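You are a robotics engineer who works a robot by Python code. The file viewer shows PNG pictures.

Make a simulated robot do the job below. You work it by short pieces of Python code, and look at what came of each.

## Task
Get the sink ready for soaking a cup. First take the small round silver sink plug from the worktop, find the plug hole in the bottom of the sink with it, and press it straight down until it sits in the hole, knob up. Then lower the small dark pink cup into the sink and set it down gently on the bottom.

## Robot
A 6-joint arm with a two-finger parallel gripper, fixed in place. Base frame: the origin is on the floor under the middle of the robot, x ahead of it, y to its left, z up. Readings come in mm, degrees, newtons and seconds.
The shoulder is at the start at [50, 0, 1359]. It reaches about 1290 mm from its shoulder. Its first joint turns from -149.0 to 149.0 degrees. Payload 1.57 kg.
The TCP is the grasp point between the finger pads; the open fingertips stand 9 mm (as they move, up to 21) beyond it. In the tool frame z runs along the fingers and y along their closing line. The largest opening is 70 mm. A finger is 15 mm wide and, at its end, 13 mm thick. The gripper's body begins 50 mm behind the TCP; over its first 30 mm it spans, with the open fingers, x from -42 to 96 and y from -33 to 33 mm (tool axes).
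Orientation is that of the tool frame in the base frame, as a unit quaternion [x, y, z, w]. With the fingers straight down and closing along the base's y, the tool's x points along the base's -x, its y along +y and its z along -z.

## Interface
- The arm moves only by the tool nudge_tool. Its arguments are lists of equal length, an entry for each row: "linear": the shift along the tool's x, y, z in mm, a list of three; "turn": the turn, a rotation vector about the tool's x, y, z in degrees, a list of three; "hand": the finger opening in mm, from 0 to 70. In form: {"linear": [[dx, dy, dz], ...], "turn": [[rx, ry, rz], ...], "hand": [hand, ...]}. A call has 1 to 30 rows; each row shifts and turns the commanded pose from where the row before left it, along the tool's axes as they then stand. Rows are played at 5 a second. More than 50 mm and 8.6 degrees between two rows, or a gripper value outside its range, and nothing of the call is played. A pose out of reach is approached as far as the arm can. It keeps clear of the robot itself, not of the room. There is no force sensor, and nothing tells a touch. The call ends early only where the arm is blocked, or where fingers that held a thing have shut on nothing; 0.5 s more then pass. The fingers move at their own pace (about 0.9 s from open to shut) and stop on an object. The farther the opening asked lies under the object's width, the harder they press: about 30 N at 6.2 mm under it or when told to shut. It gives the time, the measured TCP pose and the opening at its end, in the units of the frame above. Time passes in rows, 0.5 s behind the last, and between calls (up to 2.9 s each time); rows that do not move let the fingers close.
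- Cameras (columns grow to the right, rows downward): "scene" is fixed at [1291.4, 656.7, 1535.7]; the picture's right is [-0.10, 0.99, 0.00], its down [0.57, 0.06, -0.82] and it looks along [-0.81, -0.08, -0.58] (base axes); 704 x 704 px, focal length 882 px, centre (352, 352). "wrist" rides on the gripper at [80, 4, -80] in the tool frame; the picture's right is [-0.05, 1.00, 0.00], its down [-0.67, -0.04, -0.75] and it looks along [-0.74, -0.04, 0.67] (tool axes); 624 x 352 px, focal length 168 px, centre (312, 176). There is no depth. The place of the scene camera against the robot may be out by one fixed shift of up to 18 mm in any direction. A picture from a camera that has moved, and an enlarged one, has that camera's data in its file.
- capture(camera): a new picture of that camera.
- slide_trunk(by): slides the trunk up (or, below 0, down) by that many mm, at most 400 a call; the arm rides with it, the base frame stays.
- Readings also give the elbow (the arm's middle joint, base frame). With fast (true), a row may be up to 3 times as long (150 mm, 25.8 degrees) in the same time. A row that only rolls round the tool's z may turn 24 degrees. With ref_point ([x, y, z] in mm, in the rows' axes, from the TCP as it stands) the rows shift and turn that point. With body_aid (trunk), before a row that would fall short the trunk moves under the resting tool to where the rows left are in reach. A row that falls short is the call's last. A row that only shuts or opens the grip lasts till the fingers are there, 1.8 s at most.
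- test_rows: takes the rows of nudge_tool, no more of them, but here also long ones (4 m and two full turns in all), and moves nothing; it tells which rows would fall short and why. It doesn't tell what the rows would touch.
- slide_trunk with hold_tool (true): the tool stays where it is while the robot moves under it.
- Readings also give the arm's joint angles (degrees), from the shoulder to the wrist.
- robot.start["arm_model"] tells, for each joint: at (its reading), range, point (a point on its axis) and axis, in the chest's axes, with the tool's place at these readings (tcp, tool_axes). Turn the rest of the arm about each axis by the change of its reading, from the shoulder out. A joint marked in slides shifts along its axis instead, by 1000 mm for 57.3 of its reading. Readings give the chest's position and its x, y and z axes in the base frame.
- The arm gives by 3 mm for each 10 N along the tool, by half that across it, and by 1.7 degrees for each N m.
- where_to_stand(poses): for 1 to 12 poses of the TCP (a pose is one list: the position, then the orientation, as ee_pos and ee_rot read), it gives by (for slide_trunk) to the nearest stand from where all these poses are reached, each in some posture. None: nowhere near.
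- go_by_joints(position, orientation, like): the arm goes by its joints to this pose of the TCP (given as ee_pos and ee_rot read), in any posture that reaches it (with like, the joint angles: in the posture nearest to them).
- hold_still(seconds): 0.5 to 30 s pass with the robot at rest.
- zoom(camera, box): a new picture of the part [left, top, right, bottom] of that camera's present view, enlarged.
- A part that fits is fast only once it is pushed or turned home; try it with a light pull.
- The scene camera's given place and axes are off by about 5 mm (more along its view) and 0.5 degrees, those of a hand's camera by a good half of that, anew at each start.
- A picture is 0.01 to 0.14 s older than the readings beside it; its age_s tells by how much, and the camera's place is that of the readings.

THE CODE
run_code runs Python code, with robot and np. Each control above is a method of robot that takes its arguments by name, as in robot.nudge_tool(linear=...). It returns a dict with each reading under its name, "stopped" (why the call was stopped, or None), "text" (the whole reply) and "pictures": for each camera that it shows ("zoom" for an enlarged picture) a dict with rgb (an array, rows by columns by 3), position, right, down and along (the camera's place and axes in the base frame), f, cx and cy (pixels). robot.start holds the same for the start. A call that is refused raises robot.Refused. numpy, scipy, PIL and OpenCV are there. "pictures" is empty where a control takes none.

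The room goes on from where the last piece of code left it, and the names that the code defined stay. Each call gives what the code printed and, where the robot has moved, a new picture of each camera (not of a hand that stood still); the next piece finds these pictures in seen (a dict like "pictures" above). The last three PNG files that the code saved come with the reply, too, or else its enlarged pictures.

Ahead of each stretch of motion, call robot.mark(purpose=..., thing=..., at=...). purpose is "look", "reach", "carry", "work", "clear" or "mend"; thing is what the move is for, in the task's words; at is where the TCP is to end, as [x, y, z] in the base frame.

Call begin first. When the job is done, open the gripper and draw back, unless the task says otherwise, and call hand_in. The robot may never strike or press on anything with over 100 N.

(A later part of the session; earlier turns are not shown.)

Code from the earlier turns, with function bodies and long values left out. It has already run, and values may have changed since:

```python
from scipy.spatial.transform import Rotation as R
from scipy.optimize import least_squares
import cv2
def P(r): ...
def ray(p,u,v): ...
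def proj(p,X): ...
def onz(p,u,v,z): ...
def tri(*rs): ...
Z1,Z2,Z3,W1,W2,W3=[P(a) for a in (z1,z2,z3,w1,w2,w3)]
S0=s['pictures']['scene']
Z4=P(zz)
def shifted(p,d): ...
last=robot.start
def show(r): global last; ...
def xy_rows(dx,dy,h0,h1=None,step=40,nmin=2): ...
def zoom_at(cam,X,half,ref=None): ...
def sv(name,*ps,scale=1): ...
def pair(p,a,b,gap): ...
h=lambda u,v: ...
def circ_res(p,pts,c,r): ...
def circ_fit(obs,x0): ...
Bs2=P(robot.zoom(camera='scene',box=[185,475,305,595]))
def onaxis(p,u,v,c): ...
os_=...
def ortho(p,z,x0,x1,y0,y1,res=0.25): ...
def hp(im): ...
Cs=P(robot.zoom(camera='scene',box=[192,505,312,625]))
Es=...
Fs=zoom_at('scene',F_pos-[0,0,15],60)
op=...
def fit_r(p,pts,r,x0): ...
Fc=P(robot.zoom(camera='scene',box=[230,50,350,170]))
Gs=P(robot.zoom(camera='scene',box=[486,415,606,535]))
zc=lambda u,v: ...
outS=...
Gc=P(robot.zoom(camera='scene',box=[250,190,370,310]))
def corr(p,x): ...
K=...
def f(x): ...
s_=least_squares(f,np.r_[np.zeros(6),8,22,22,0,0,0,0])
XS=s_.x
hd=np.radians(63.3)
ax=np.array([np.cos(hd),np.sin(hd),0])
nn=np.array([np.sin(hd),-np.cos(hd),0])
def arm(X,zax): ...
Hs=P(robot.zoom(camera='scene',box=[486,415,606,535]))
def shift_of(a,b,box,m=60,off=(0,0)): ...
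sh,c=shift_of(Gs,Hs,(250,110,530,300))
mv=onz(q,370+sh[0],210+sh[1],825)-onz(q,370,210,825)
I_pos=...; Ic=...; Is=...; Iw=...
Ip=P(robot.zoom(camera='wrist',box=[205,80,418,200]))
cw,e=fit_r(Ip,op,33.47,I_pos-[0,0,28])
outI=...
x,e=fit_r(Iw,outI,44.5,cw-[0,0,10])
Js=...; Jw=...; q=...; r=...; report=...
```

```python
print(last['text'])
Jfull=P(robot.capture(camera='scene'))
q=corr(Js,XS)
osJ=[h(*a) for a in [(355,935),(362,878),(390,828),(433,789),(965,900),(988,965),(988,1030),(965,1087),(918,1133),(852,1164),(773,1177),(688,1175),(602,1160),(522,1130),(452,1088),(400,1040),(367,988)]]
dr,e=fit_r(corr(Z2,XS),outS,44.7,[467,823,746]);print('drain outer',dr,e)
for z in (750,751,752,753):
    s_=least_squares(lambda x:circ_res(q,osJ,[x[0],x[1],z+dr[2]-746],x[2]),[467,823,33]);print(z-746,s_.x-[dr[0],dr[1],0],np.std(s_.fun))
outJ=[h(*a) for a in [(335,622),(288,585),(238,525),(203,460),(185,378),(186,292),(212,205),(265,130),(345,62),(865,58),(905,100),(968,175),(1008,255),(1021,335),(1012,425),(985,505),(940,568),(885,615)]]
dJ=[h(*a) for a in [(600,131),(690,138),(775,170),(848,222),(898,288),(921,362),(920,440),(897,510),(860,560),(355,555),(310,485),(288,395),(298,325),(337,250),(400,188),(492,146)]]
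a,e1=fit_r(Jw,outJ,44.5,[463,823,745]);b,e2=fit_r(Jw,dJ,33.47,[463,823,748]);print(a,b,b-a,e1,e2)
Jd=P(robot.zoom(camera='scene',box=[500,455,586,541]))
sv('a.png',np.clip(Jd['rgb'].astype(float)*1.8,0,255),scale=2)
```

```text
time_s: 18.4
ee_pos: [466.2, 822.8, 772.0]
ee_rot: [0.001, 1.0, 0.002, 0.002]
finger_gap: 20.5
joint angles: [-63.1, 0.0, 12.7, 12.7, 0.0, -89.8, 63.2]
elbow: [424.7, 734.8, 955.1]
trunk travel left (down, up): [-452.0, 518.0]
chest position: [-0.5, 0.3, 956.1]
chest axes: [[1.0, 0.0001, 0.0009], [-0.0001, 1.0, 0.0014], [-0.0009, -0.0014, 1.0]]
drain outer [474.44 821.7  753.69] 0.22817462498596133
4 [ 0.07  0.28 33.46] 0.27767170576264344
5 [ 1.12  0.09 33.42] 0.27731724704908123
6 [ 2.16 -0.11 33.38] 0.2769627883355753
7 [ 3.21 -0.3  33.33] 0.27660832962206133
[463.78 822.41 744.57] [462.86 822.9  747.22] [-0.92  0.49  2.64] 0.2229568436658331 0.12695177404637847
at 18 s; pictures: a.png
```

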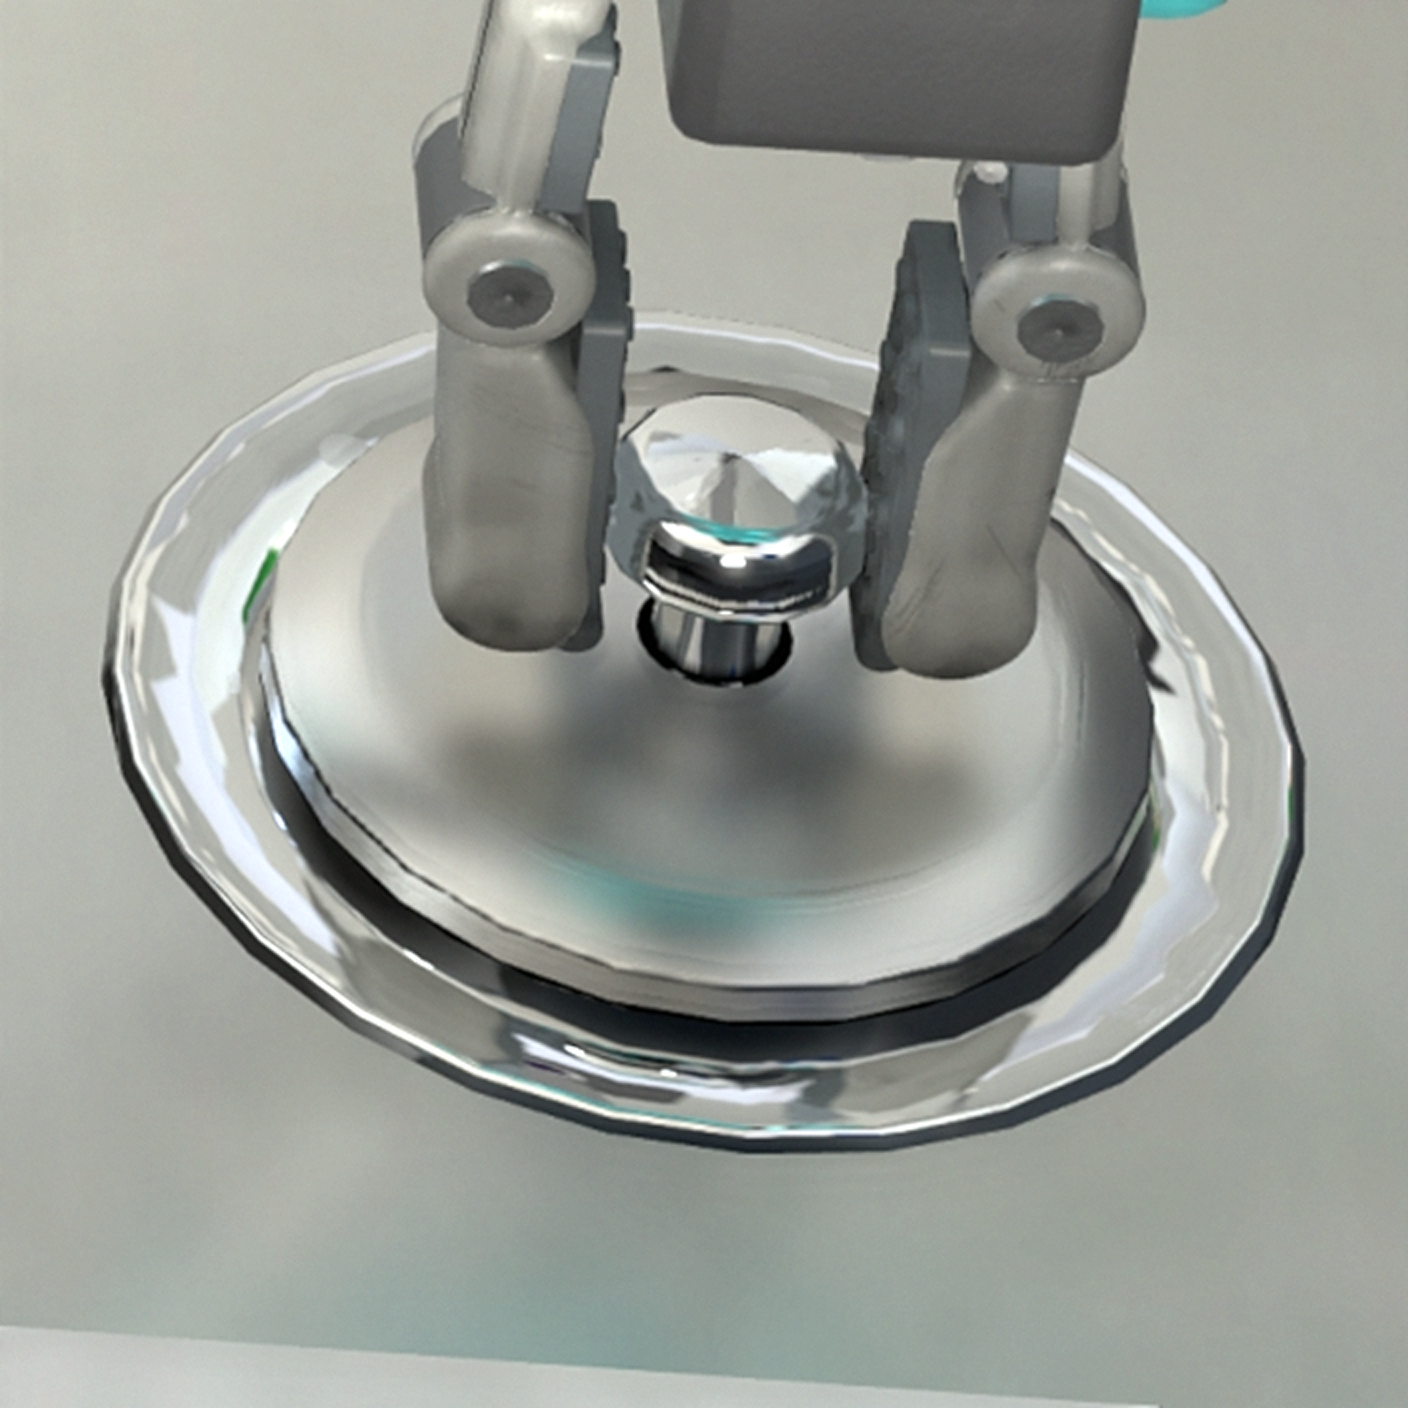

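```python
robot.mark(purpose='work',thing='small round silver sink plug',at=[467,823,775])
r=robot.slide_trunk(by=4.5); last=r; print(r['text'])
Ks=P(robot.zoom(camera='scene',box=[486,415,606,535]))
Kw=P(robot.zoom(camera='wrist',box=[223,78,401,178]))
Kc=P(robot.zoom(camera='scene',box=[250,220,370,340]))
Kd=P(robot.zoom(camera='scene',box=[500,455,586,541]))
report(Is,Ic,Ks,Kc)
for a,b in((Iw,Jw),(Iw,Kw)): print('knob in wrist',shift_of(a,b,(262,205,345,320),m=12))
sv('a.png',np.clip(np.hstack([Jd['rgb'],Kd['rgb']]).astype(float)*1.8,0,255));sv('b.png',Kw,scale=2)
```

```text
time_s: 19.1
ee_pos: [466.8, 823.1, 774.9]
ee_rot: [-0.001, 1.0, 0.0, 0.001]
finger_gap: 20.5
joint angles: [-63.1, 0.0, 12.7, 12.7, 0.0, -90.0, 63.1]
elbow: [422.2, 736.0, 960.4]
trunk travel left (down, up): [-456.0, 514.0]
chest position: [0.1, 0.0, 961.8]
chest axes: [[1.0, 0.0001, -0.0001], [-0.0001, 1.0, -0.0002], [0.0001, 0.0002, 1.0]]
flange [-3.17 18.18] 0.997
body [-3.14 17.8 ] 0.993
knuckle [-2.82 16.26] 0.968
knob [-2.63 13.34] 0.974
disc [-2.44 13.48] 0.981
collar [ 0.59 19.19] 0.998533
knob in wrist (array([0.11, 2.04]), np.float32(0.9403374))
knob in wrist (array([-0.02,  2.48]), np.float32(0.95933205))
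at 19 s; pictures: scene, wrist, a.png, b.png
```

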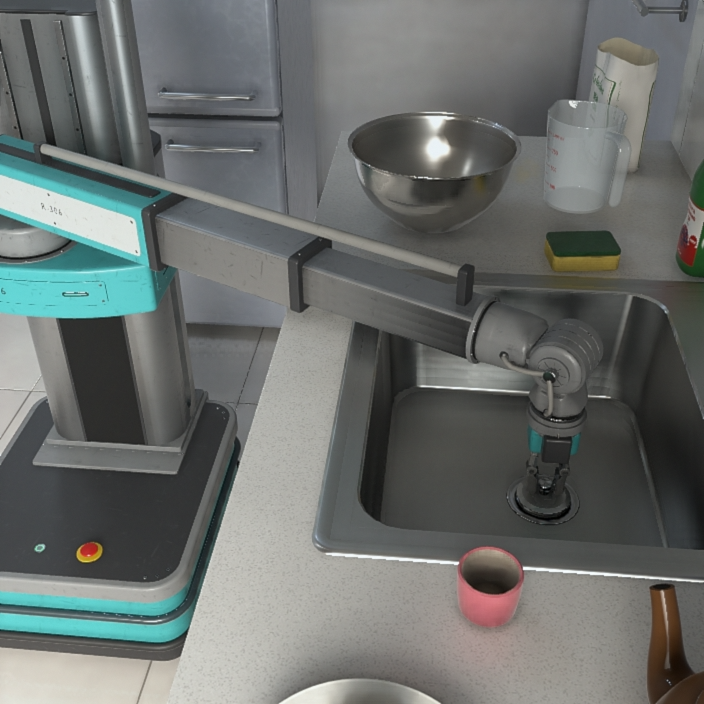

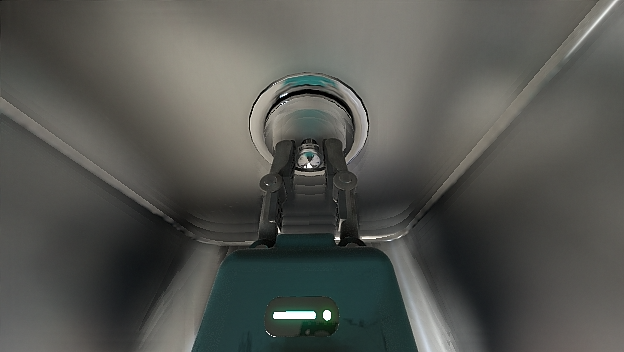

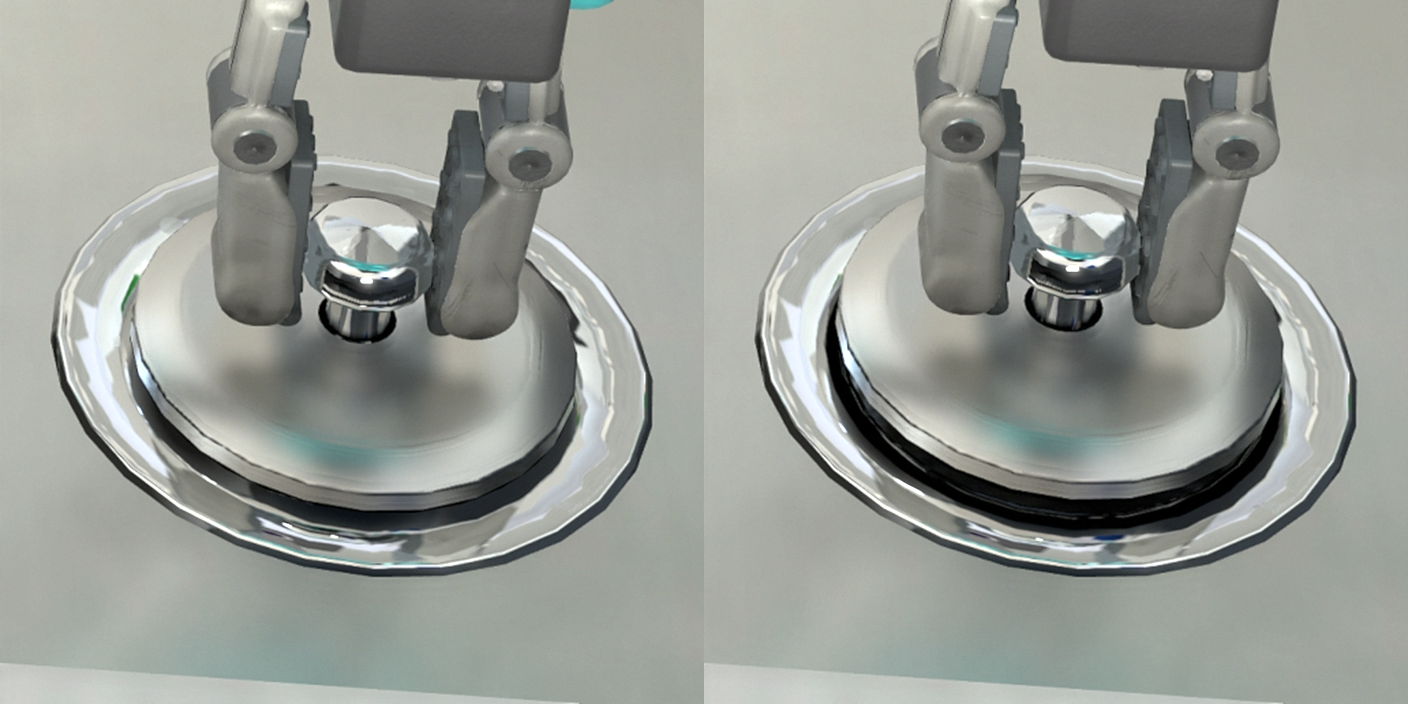

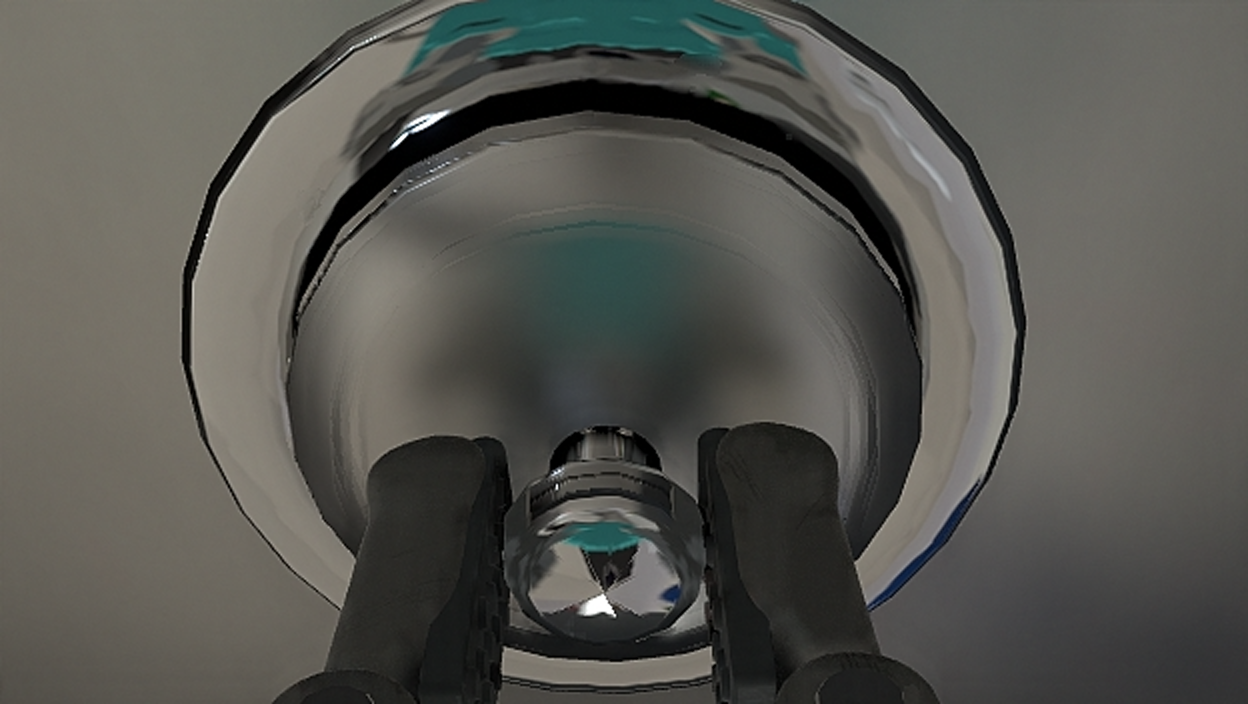

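```python
Kfull=P(robot.capture(camera='scene'))
for n,box in [('column',(20,335,195,400)),('foot',(30,420,210,480)),('base',(20,530,190,650)),('fridge',(160,20,300,150))]:
    print(n,'start->now',shift_of(S0,Kfull,box,m=6),'now->pressed',shift_of(Kfull,Jfull,box,m=6))
for n,box in [('chest',(10,270,160,315)),('housing',(10,170,150,260)),('mid',(160,200,280,300)),('wrist',(470,300,600,400))]:
    print(n,'now->pressed',shift_of(Kfull,Jfull,box,m=8))
q=corr(S0,XS);print(proj(q,[120,80,830])-proj(q,[120,80,840]),proj(q,[170,200,950])-proj(q,[170,200,960]),proj(q,[270,400,950])-proj(q,[270,400,960]),proj(q,[480,790,950])-proj(q,[480,790,960]))
```

```text
column start->now (array([ 0.02, -0.07]), np.float32(0.9999301)) now->pressed (array([-0.01, -0.02]), np.float32(0.99996483))
foot start->now (array([0.01, 0.  ]), np.float32(0.9998347)) now->pressed (array([-0.01, -0.  ]), np.float32(0.999926))
base start->now (array([-0.04,  0.02]), np.float32(0.9991808)) now->pressed (array([-0.01, -0.01]), np.float32(0.9999552))
fridge start->now (array([0.15, 0.15]), np.float32(0.35209826)) now->pressed (array([-0.  ,  0.01]), np.float32(0.9990275))
chest now->pressed (array([0.01, 1.8 ]), np.float32(0.98929757))
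housing now->pressed (array([-0.21,  2.01]), np.float32(0.9994618))
mid now->pressed (array([0.01, 1.98]), np.float32(0.99752325))
wrist now->pressed (array([-0.92,  0.48]), np.float32(0.975691))
[1.21 5.43] [1.1  6.16] [0.61 6.48] [-1.02  7.19]
at 19 s; pictures: none, as the robot has not moved
```

```python
def snap():
    return dict(s=P(robot.zoom(camera='scene',box=[486,415,606,535])),w=P(robot.zoom(camera='wrist',box=[223,78,401,178])),
                c=P(robot.zoom(camera='scene',box=[250,220,370,340])),d=P(robot.zoom(camera='scene',box=[500,455,586,541])))
def full(r,sn):
    print({k:r[k] for k in ('stopped','ee_pos','finger_gap','joint angles','trunk travel left (down, up)','chest position')},r['chest axes'][2])
    report(Is,Ic,sn['s'],sn['c']); print('knob in wrist',shift_of(Iw,sn['w'],(262,205,345,320),m=20))
robot.mark(purpose='work',thing='small round silver sink plug',at=[467.4,823,792])
r=robot.slide_trunk(by=17); show(r)
robot.mark(purpose='work',thing='small round silver sink plug',at=[467.4,823,770])
r=robot.nudge_tool(linear=[[-0.7,-0.4,0]],turn=[[0,0,0]],hand=[12]); show(r)
r=robot.slide_trunk(by=-17); show(r)
L=snap(); full(r,L)
sv('a.png',np.clip(np.hstack([Kd['rgb'],L['d']['rgb']]).astype(float)*1.8,0,255));sv('b.png',L['w'],scale=2)
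```

```text
{'stopped': None, 'time_s': 19.9, 'ee_pos': [467.6, 823.7, 792.8], 'ee_rot': [-0.001, 1.0, 0.0, 0.001], 'finger_gap': 20.5, 'joint angles': [-63.1, 0.0, 12.7, 12.7, 0.0, -90.0, 63.1], 'chest position': [-1.7, -0.8, 978.5]}
{'stopped': None, 'time_s': 20.1, 'ee_pos': [467.6, 822.2, 792.1], 'ee_rot': [0.0, 1.0, 0.0, 0.001], 'finger_gap': 20.5, 'joint angles': [-63.1, 0.0, 12.7, 12.7, 0.0, -90.0, 63.1], 'chest position': [-1.7, -0.7, 978.0]}
{'stopped': None, 'time_s': 20.8, 'ee_pos': [467.5, 823.3, 774.1], 'ee_rot': [0.0, 1.0, 0.0, 0.0], 'finger_gap': 20.5, 'joint angles': [-63.1, 0.0, 12.7, 12.7, 0.0, -90.0, 63.1], 'chest position': [0.2, -0.7, 961.3]}
{'stopped': None, 'ee_pos': [467.5, 823.3, 774.1], 'finger_gap': 20.5, 'joint angles': [-63.1, 0.0, 12.7, 12.7, 0.0, -90.0, 63.1], 'trunk travel left (down, up)': [-456.0, 514.0], 'chest position': [0.2, -0.7, 961.3]} [0.0001, 0.0003, 1.0]
flange [-5.92 19.81] 0.997
body [-5.96 19.43] 0.988
knuckle [-5.45 17.72] 0.964
knob [-5.02 14.94] 0.984
disc [-4.53 14.95] 0.992
collar [-1.05 20.14] 0.99882233
knob in wrist (array([0.02, 2.44]), np.float32(0.9538345))
at 21 s; pictures: scene, wrist, a.png, b.png
```

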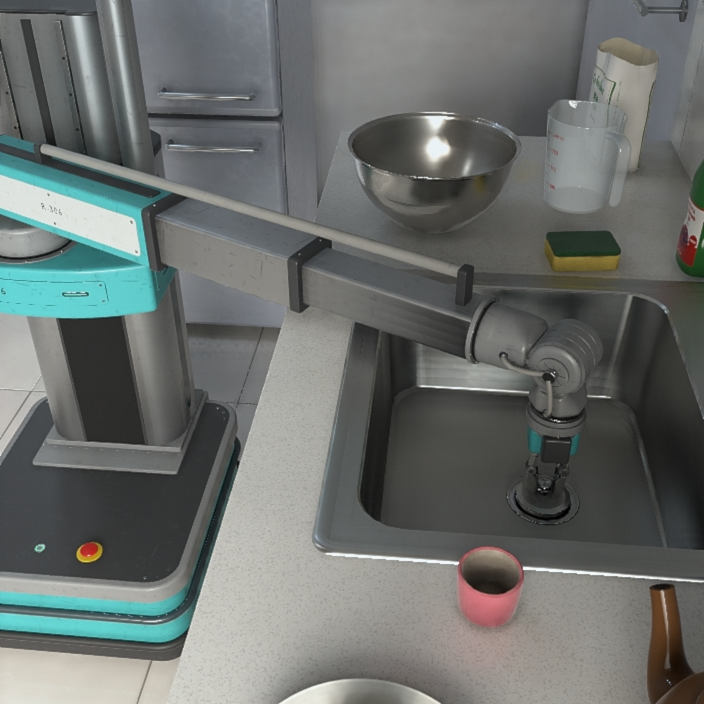

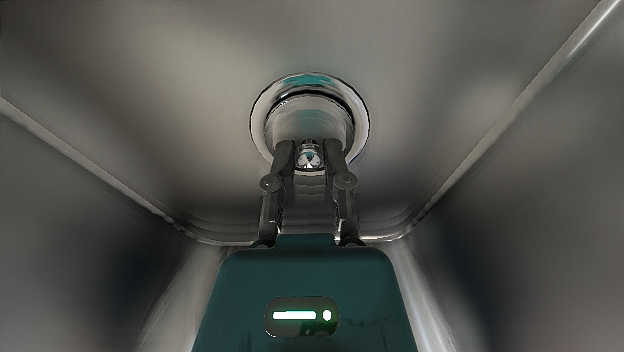

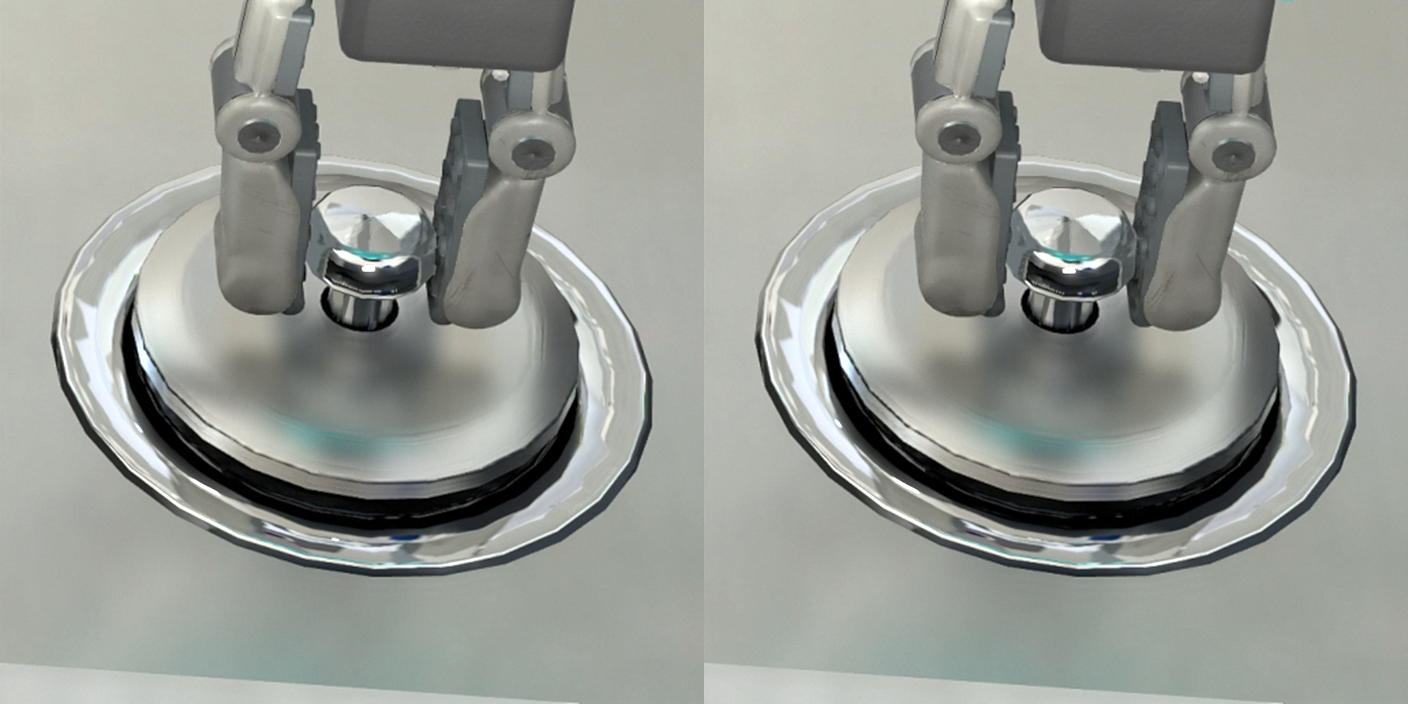

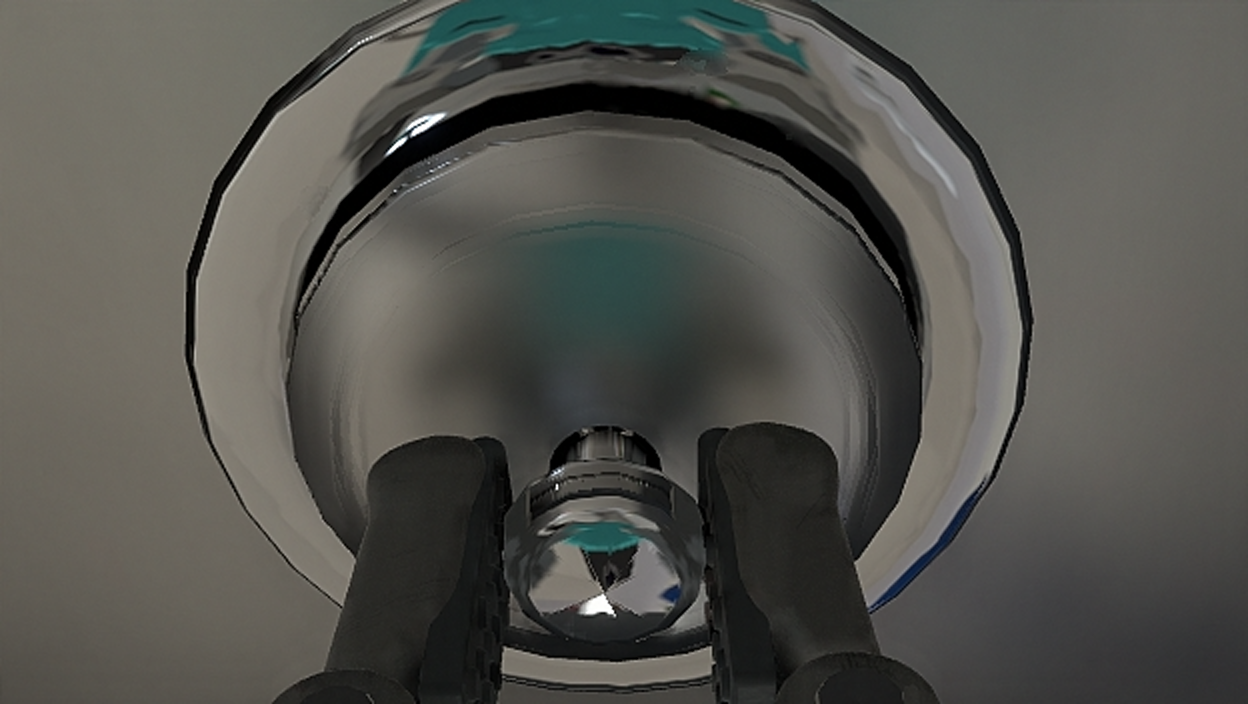

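```python
robot.mark(purpose='work',thing='small round silver sink plug',at=[467.4,823,771])
r=robot.slide_trunk(by=-7); last=r
M=snap(); full(r,M)
sv('a.png',np.clip(np.hstack([Jd['rgb'],M['d']['rgb']]).astype(float)*1.8,0,255));sv('b.png',M['w'],scale=2);sv('c.png',M['c'])
```

```text
{'stopped': None, 'ee_pos': [468.1, 822.6, 769.6], 'finger_gap': 20.5, 'joint angles': [-63.1, 0.0, 12.7, 12.7, -0.1, -89.9, 63.3], 'trunk travel left (down, up)': [-449.0, 521.0], 'chest position': [-1.6, -1.2, 954.1]} [-0.0007, -0.0011, 1.0]
flange [-13.14  38.39] 0.993
body [-12.99  37.62] 0.976
knuckle [-10.54  35.31] 0.913
knob [-8.19 22.59] 0.939
disc [-6.98 22.56] 0.975
collar [-3.83 41.99] 0.9953732
knob in wrist (array([ 0.01, 12.23]), np.float32(0.8831099))
at 21 s; pictures: scene, wrist, a.png, b.png, c.png
```

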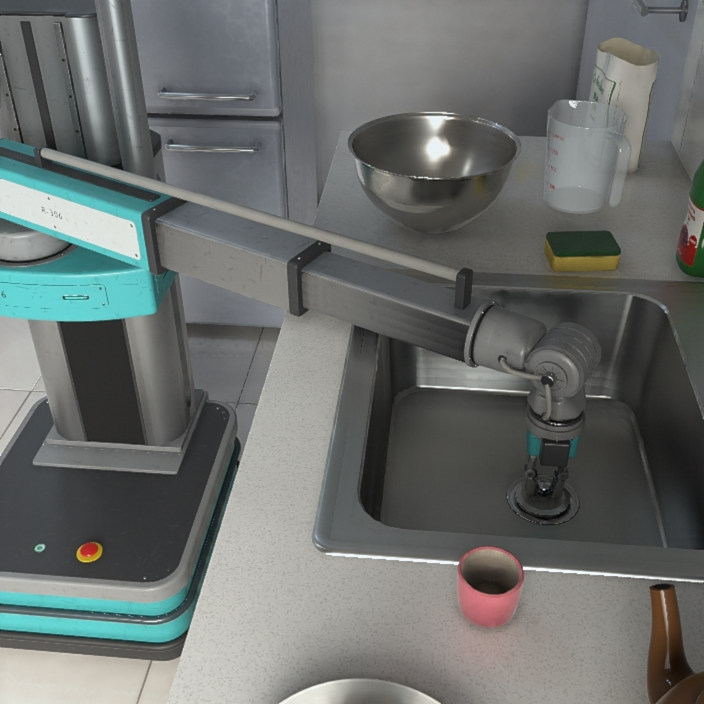

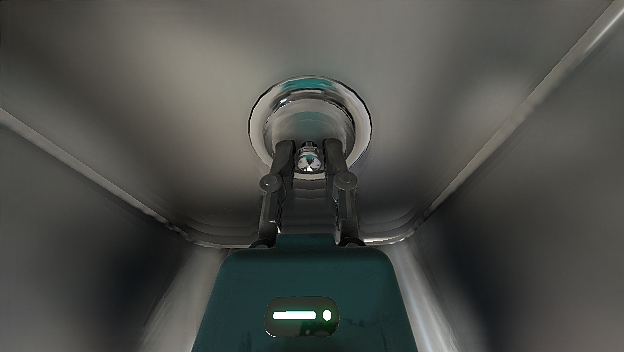

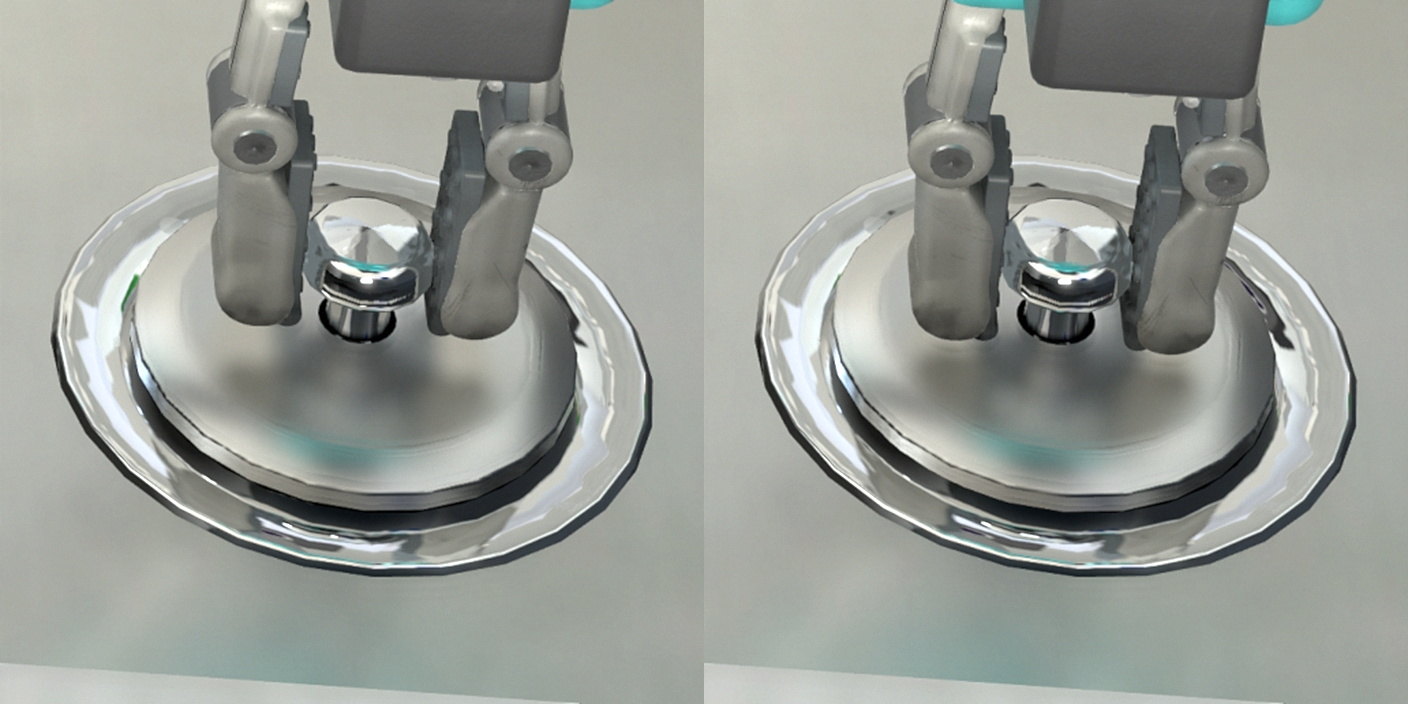

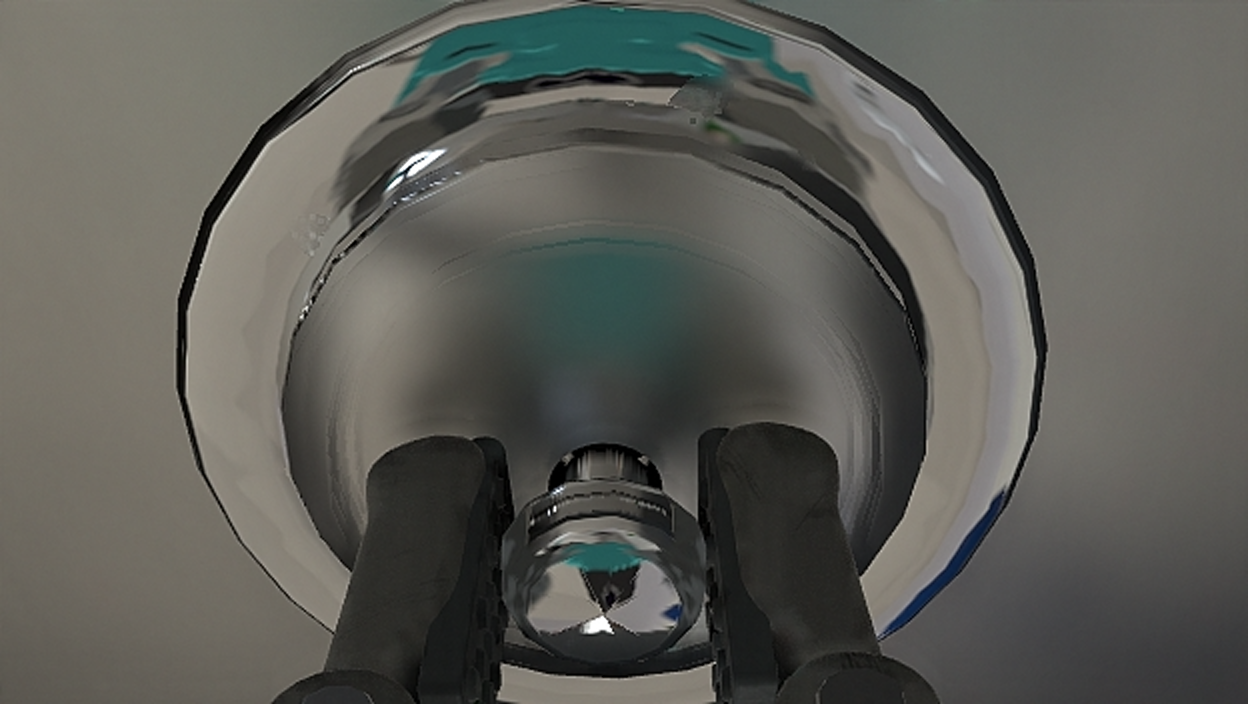

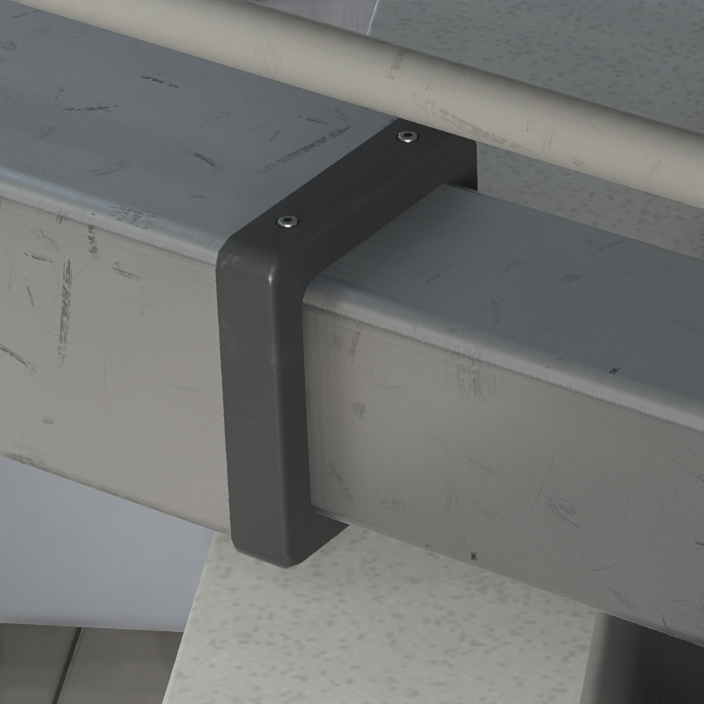

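```python
robot.mark(purpose='work',thing='small round silver sink plug',at=[467.4,823,770.5])
r=robot.slide_trunk(by=1.5); last=r
N=snap(); full(r,N)
print('M->N'); 
for n,box in [('body',(330,10,560,110)),('knuckle',(195,120,570,215)),('knob',(300,200,425,345)),('rim',(200,450,520,520))]:
    print(n,shift_of(M['d'],N['d'],box,m=9))
sv('a.png',np.clip(np.hstack([M['d']['rgb'],N['d']['rgb']]).astype(float)*1.8,0,255));sv('b.png',N['w'],scale=2)
```

```text
{'stopped': None, 'ee_pos': [468.2, 822.6, 769.7], 'finger_gap': 20.5, 'joint angles': [-63.1, 0.0, 12.7, 12.7, 0.0, -89.9, 63.1], 'trunk travel left (down, up)': [-451.0, 519.0], 'chest position': [0.4, -0.5, 955.7]} [-0.0003, -0.0003, 1.0]
flange [-12.06  38.89] 0.995
body [-12.04  38.07] 0.977
knuckle [-10.46  35.13] 0.906
knob [-8.42 22.37] 0.93
disc [-8.04 22.39] 0.977
collar [-2.33 41.25] 0.9957109
knob in wrist (array([-0.11, 12.19]), np.float32(0.88485426))
M->N
body (array([0.81, 0.53]), np.float32(0.99226165))
knuckle (array([ 0.03, -0.24]), np.float32(0.98415416))
knob (array([-0.05, -0.24]), np.float32(0.99384886))
rim (array([-0.27,  0.01]), np.float32(0.99816644))
at 22 s; pictures: scene, wrist, a.png, b.png
```

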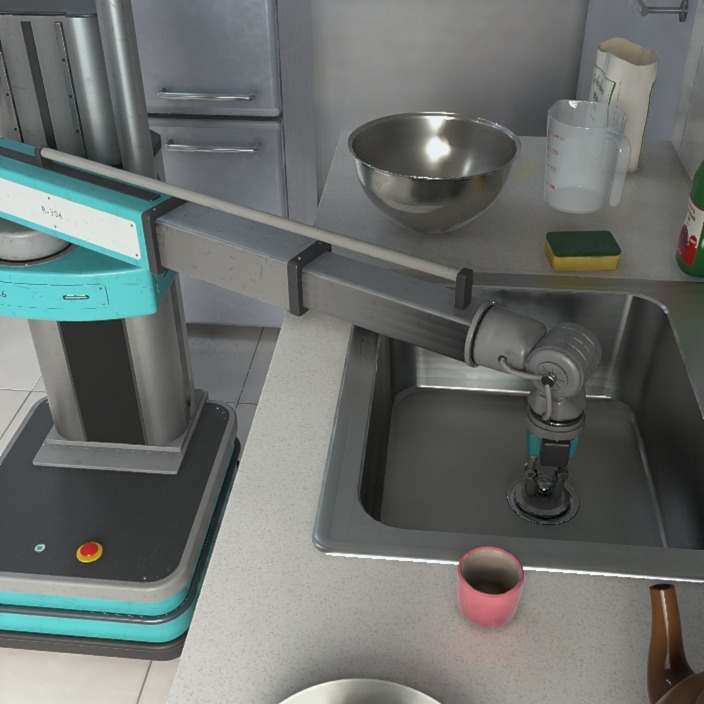

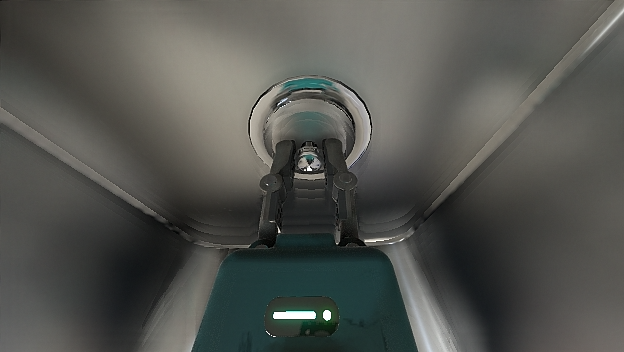

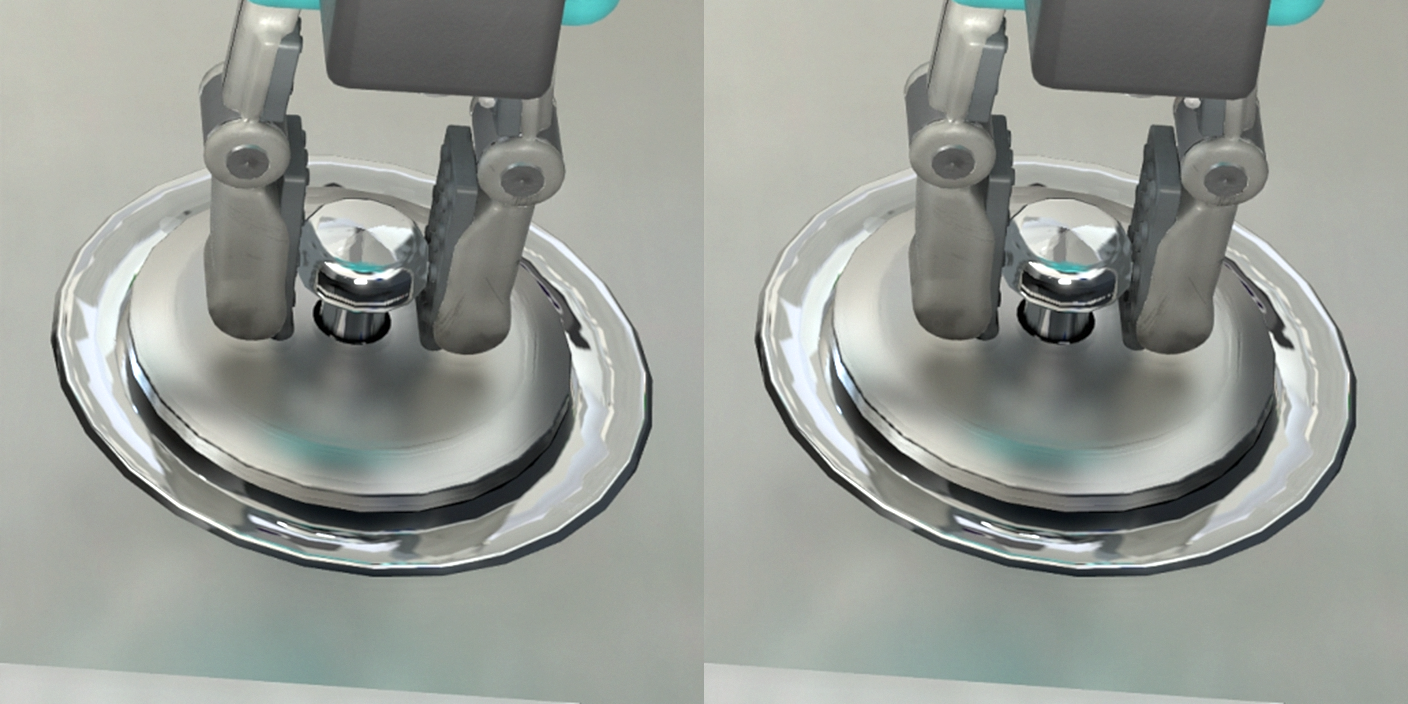

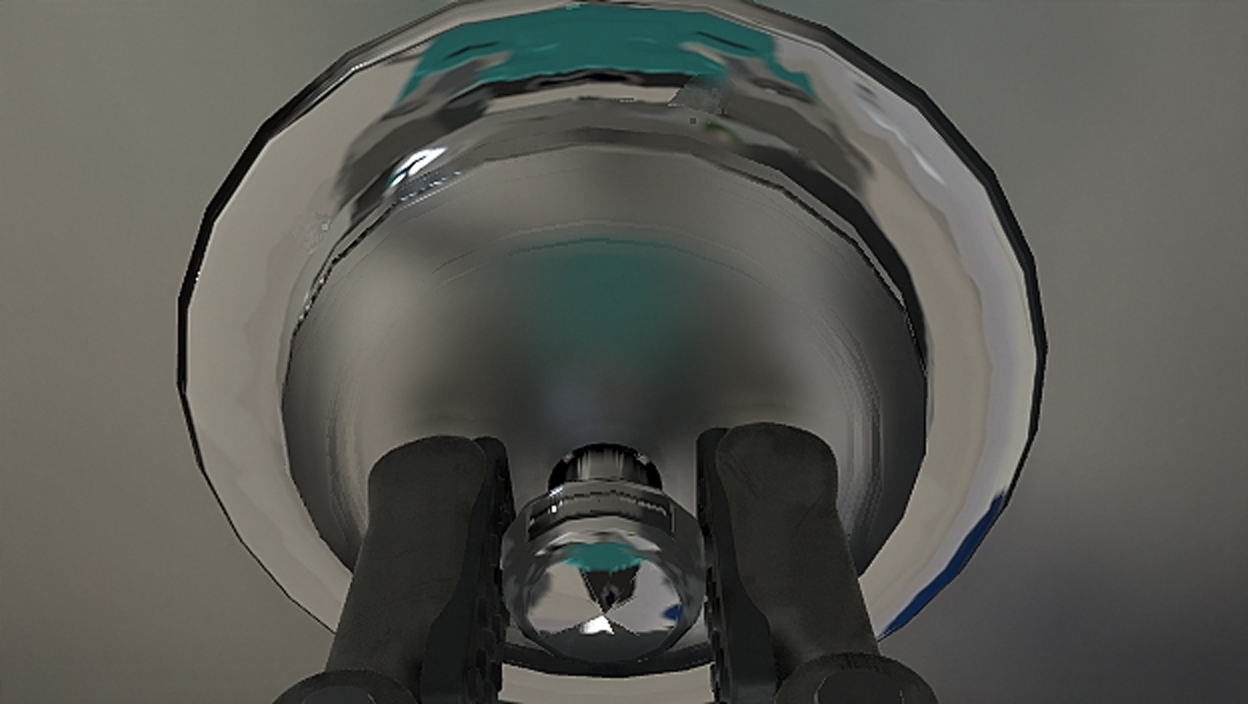

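```python
r=robot.slide_trunk(by=1.0); last=r
O=snap(); full(r,O)
print('M->O'); 
for n,box in [('body',(330,10,560,110)),('knuckle',(195,120,570,215)),('knob',(300,200,425,345)),('rim',(200,450,520,520))]:
    print(n,shift_of(M['d'],O['d'],box,m=9))
sv('a.png',np.clip(np.hstack([N['d']['rgb'],O['d']['rgb']]).astype(float)*1.8,0,255));sv('b.png',O['w'],scale=2)
```

```text
{'stopped': None, 'ee_pos': [467.4, 822.0, 769.7], 'finger_gap': 20.5, 'joint angles': [-63.1, 0.0, 12.7, 12.7, -0.1, -90.0, 63.0], 'trunk travel left (down, up)': [-452.0, 518.0], 'chest position': [1.1, 0.0, 956.5]} [0.0, 0.0, 1.0]
flange [-10.81  37.58] 0.992
body [-10.77  36.81] 0.979
knuckle [-9.84 34.1 ] 0.915
knob [-7.82 21.25] 0.938
disc [-6.52 21.52] 0.972
collar [-1.01 39.06] 0.9961128
knob in wrist (array([-0.12, 12.21]), np.float32(0.89436626))
M->O
body (array([ 2.35, -1.14]), np.float32(0.99149835))
knuckle (array([ 0.97, -1.57]), np.float32(0.9769108))
knob (array([ 0.68, -1.75]), np.float32(0.9894989))
rim (array([-0.49, -0.65]), np.float32(0.95878416))
at 23 s; pictures: scene, wrist, a.png, b.png
```

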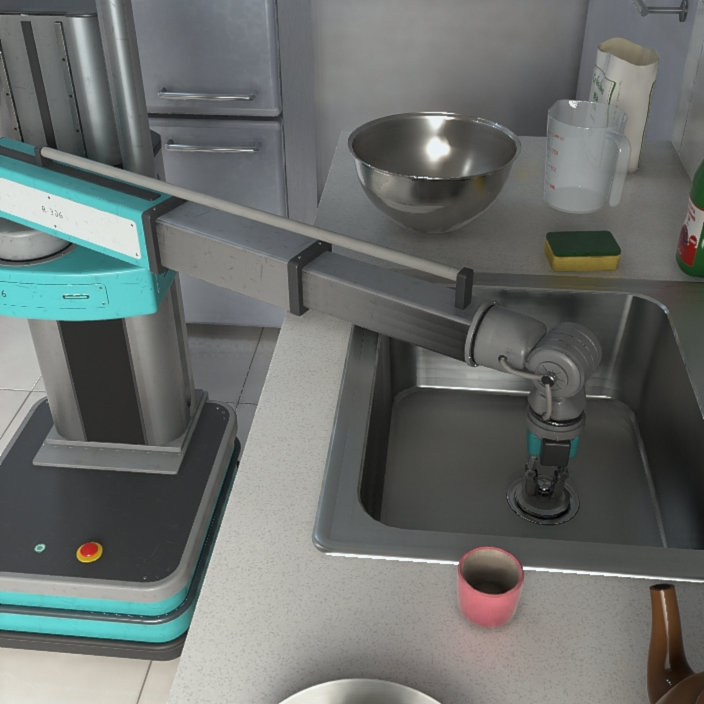

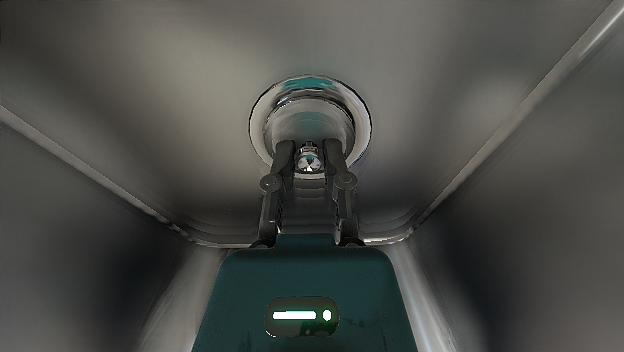

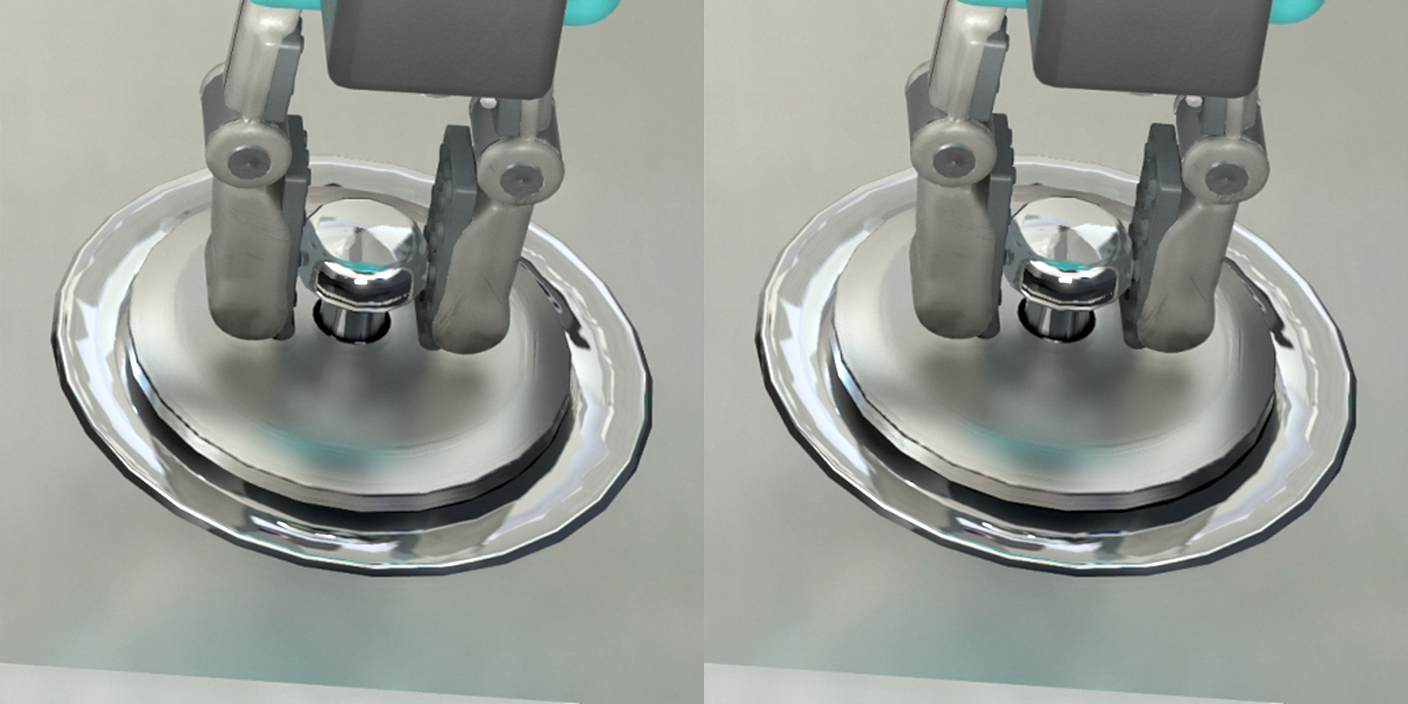

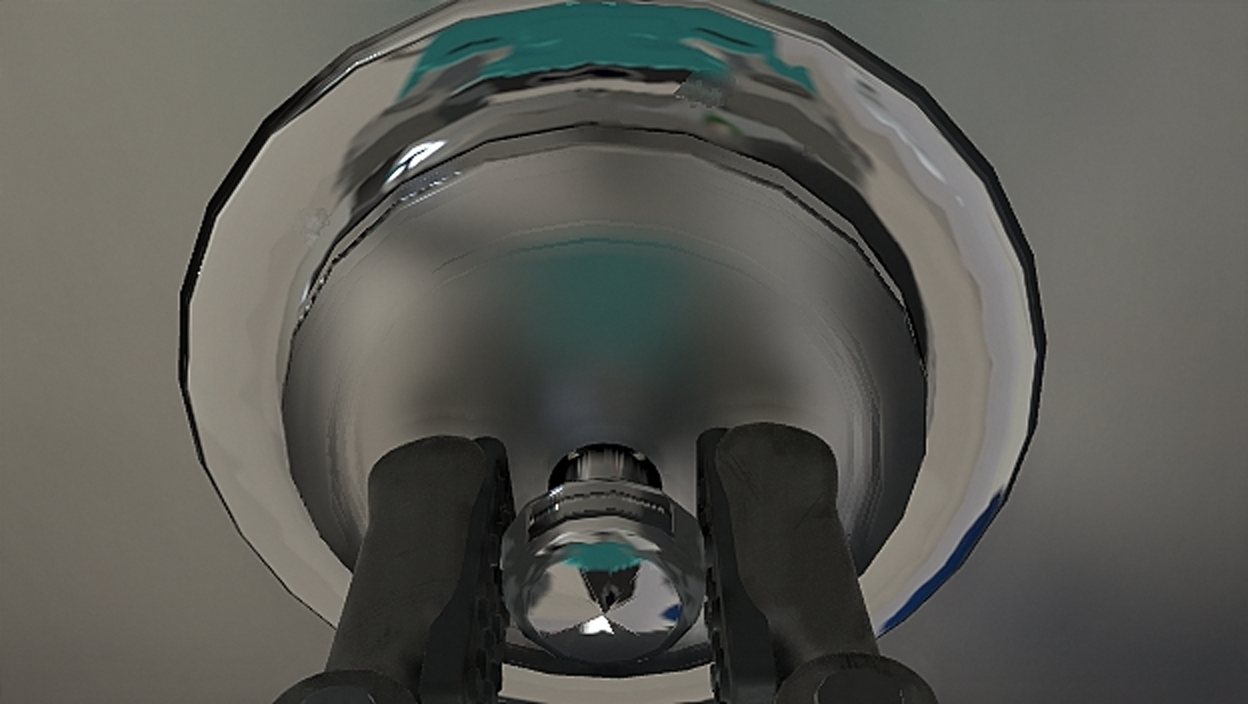

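```python
robot.mark(purpose='work',thing='small round silver sink plug',at=[468.2,823,800])
r=robot.slide_trunk(by=30); show(r)
robot.mark(purpose='work',thing='small round silver sink plug',at=[468.2,823,769])
r=robot.nudge_tool(linear=[[-0.7,0.45,0]],turn=[[0,0,0]],hand=[12]); show(r)
r=robot.slide_trunk(by=-28); show(r)
Q=snap(); full(r,Q)
Qw=P(robot.zoom(camera='wrist',box=[208,68,416,185]))
sv('a.png',np.clip(Q['d']['rgb'].astype(float)*1.8,0,255),scale=2);sv('b.png',np.clip(Qw['rgb'].astype(float)*1.5,0,255),scale=2)
```

```text
{'stopped': None, 'time_s': 23.6, 'ee_pos': [466.9, 822.6, 801.2], 'ee_rot': [0.0, 1.0, 0.001, 0.001], 'finger_gap': 20.5, 'joint angles': [-63.1, 0.0, 12.7, 12.7, 0.0, -90.0, 63.0], 'chest position': [-1.2, 1.1, 986.9]}
{'stopped': None, 'time_s': 24.0, 'ee_pos': [468.7, 822.7, 800.7], 'ee_rot': [0.0, 1.0, 0.001, 0.001], 'finger_gap': 20.5, 'joint angles': [-63.0, 0.0, 12.7, 12.7, 0.0, -90.0, 63.0], 'chest position': [-1.2, 1.1, 986.9]}
{'stopped': None, 'time_s': 25.0, 'ee_pos': [468.9, 822.0, 773.0], 'ee_rot': [0.0, 1.0, 0.001, 0.001], 'finger_gap': 20.5, 'joint angles': [-63.0, 0.0, 12.7, 12.7, 0.0, -90.0, 63.0], 'chest position': [-0.6, 0.1, 958.1]}
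{'stopped': None, 'ee_pos': [468.9, 822.0, 773.0], 'finger_gap': 20.5, 'joint angles': [-63.0, 0.0, 12.7, 12.7, 0.0, -90.0, 63.0], 'trunk travel left (down, up)': [-454.0, 516.0], 'chest position': [-0.6, 0.1, 958.1]} [0.0, 0.0001, 1.0]
flange [-7.72 31.68] 0.996
body [-7.7  31.22] 0.988
knuckle [-7.12 29.02] 0.934
knob [-5.07 16.75] 0.961
disc [-4.46 17.03] 0.989
collar [-2.33 30.03] 0.99779016
knob in wrist (array([-0.12, 12.24]), np.float32(0.91677845))
at 25 s; pictures: scene, wrist, a.png, b.png
```

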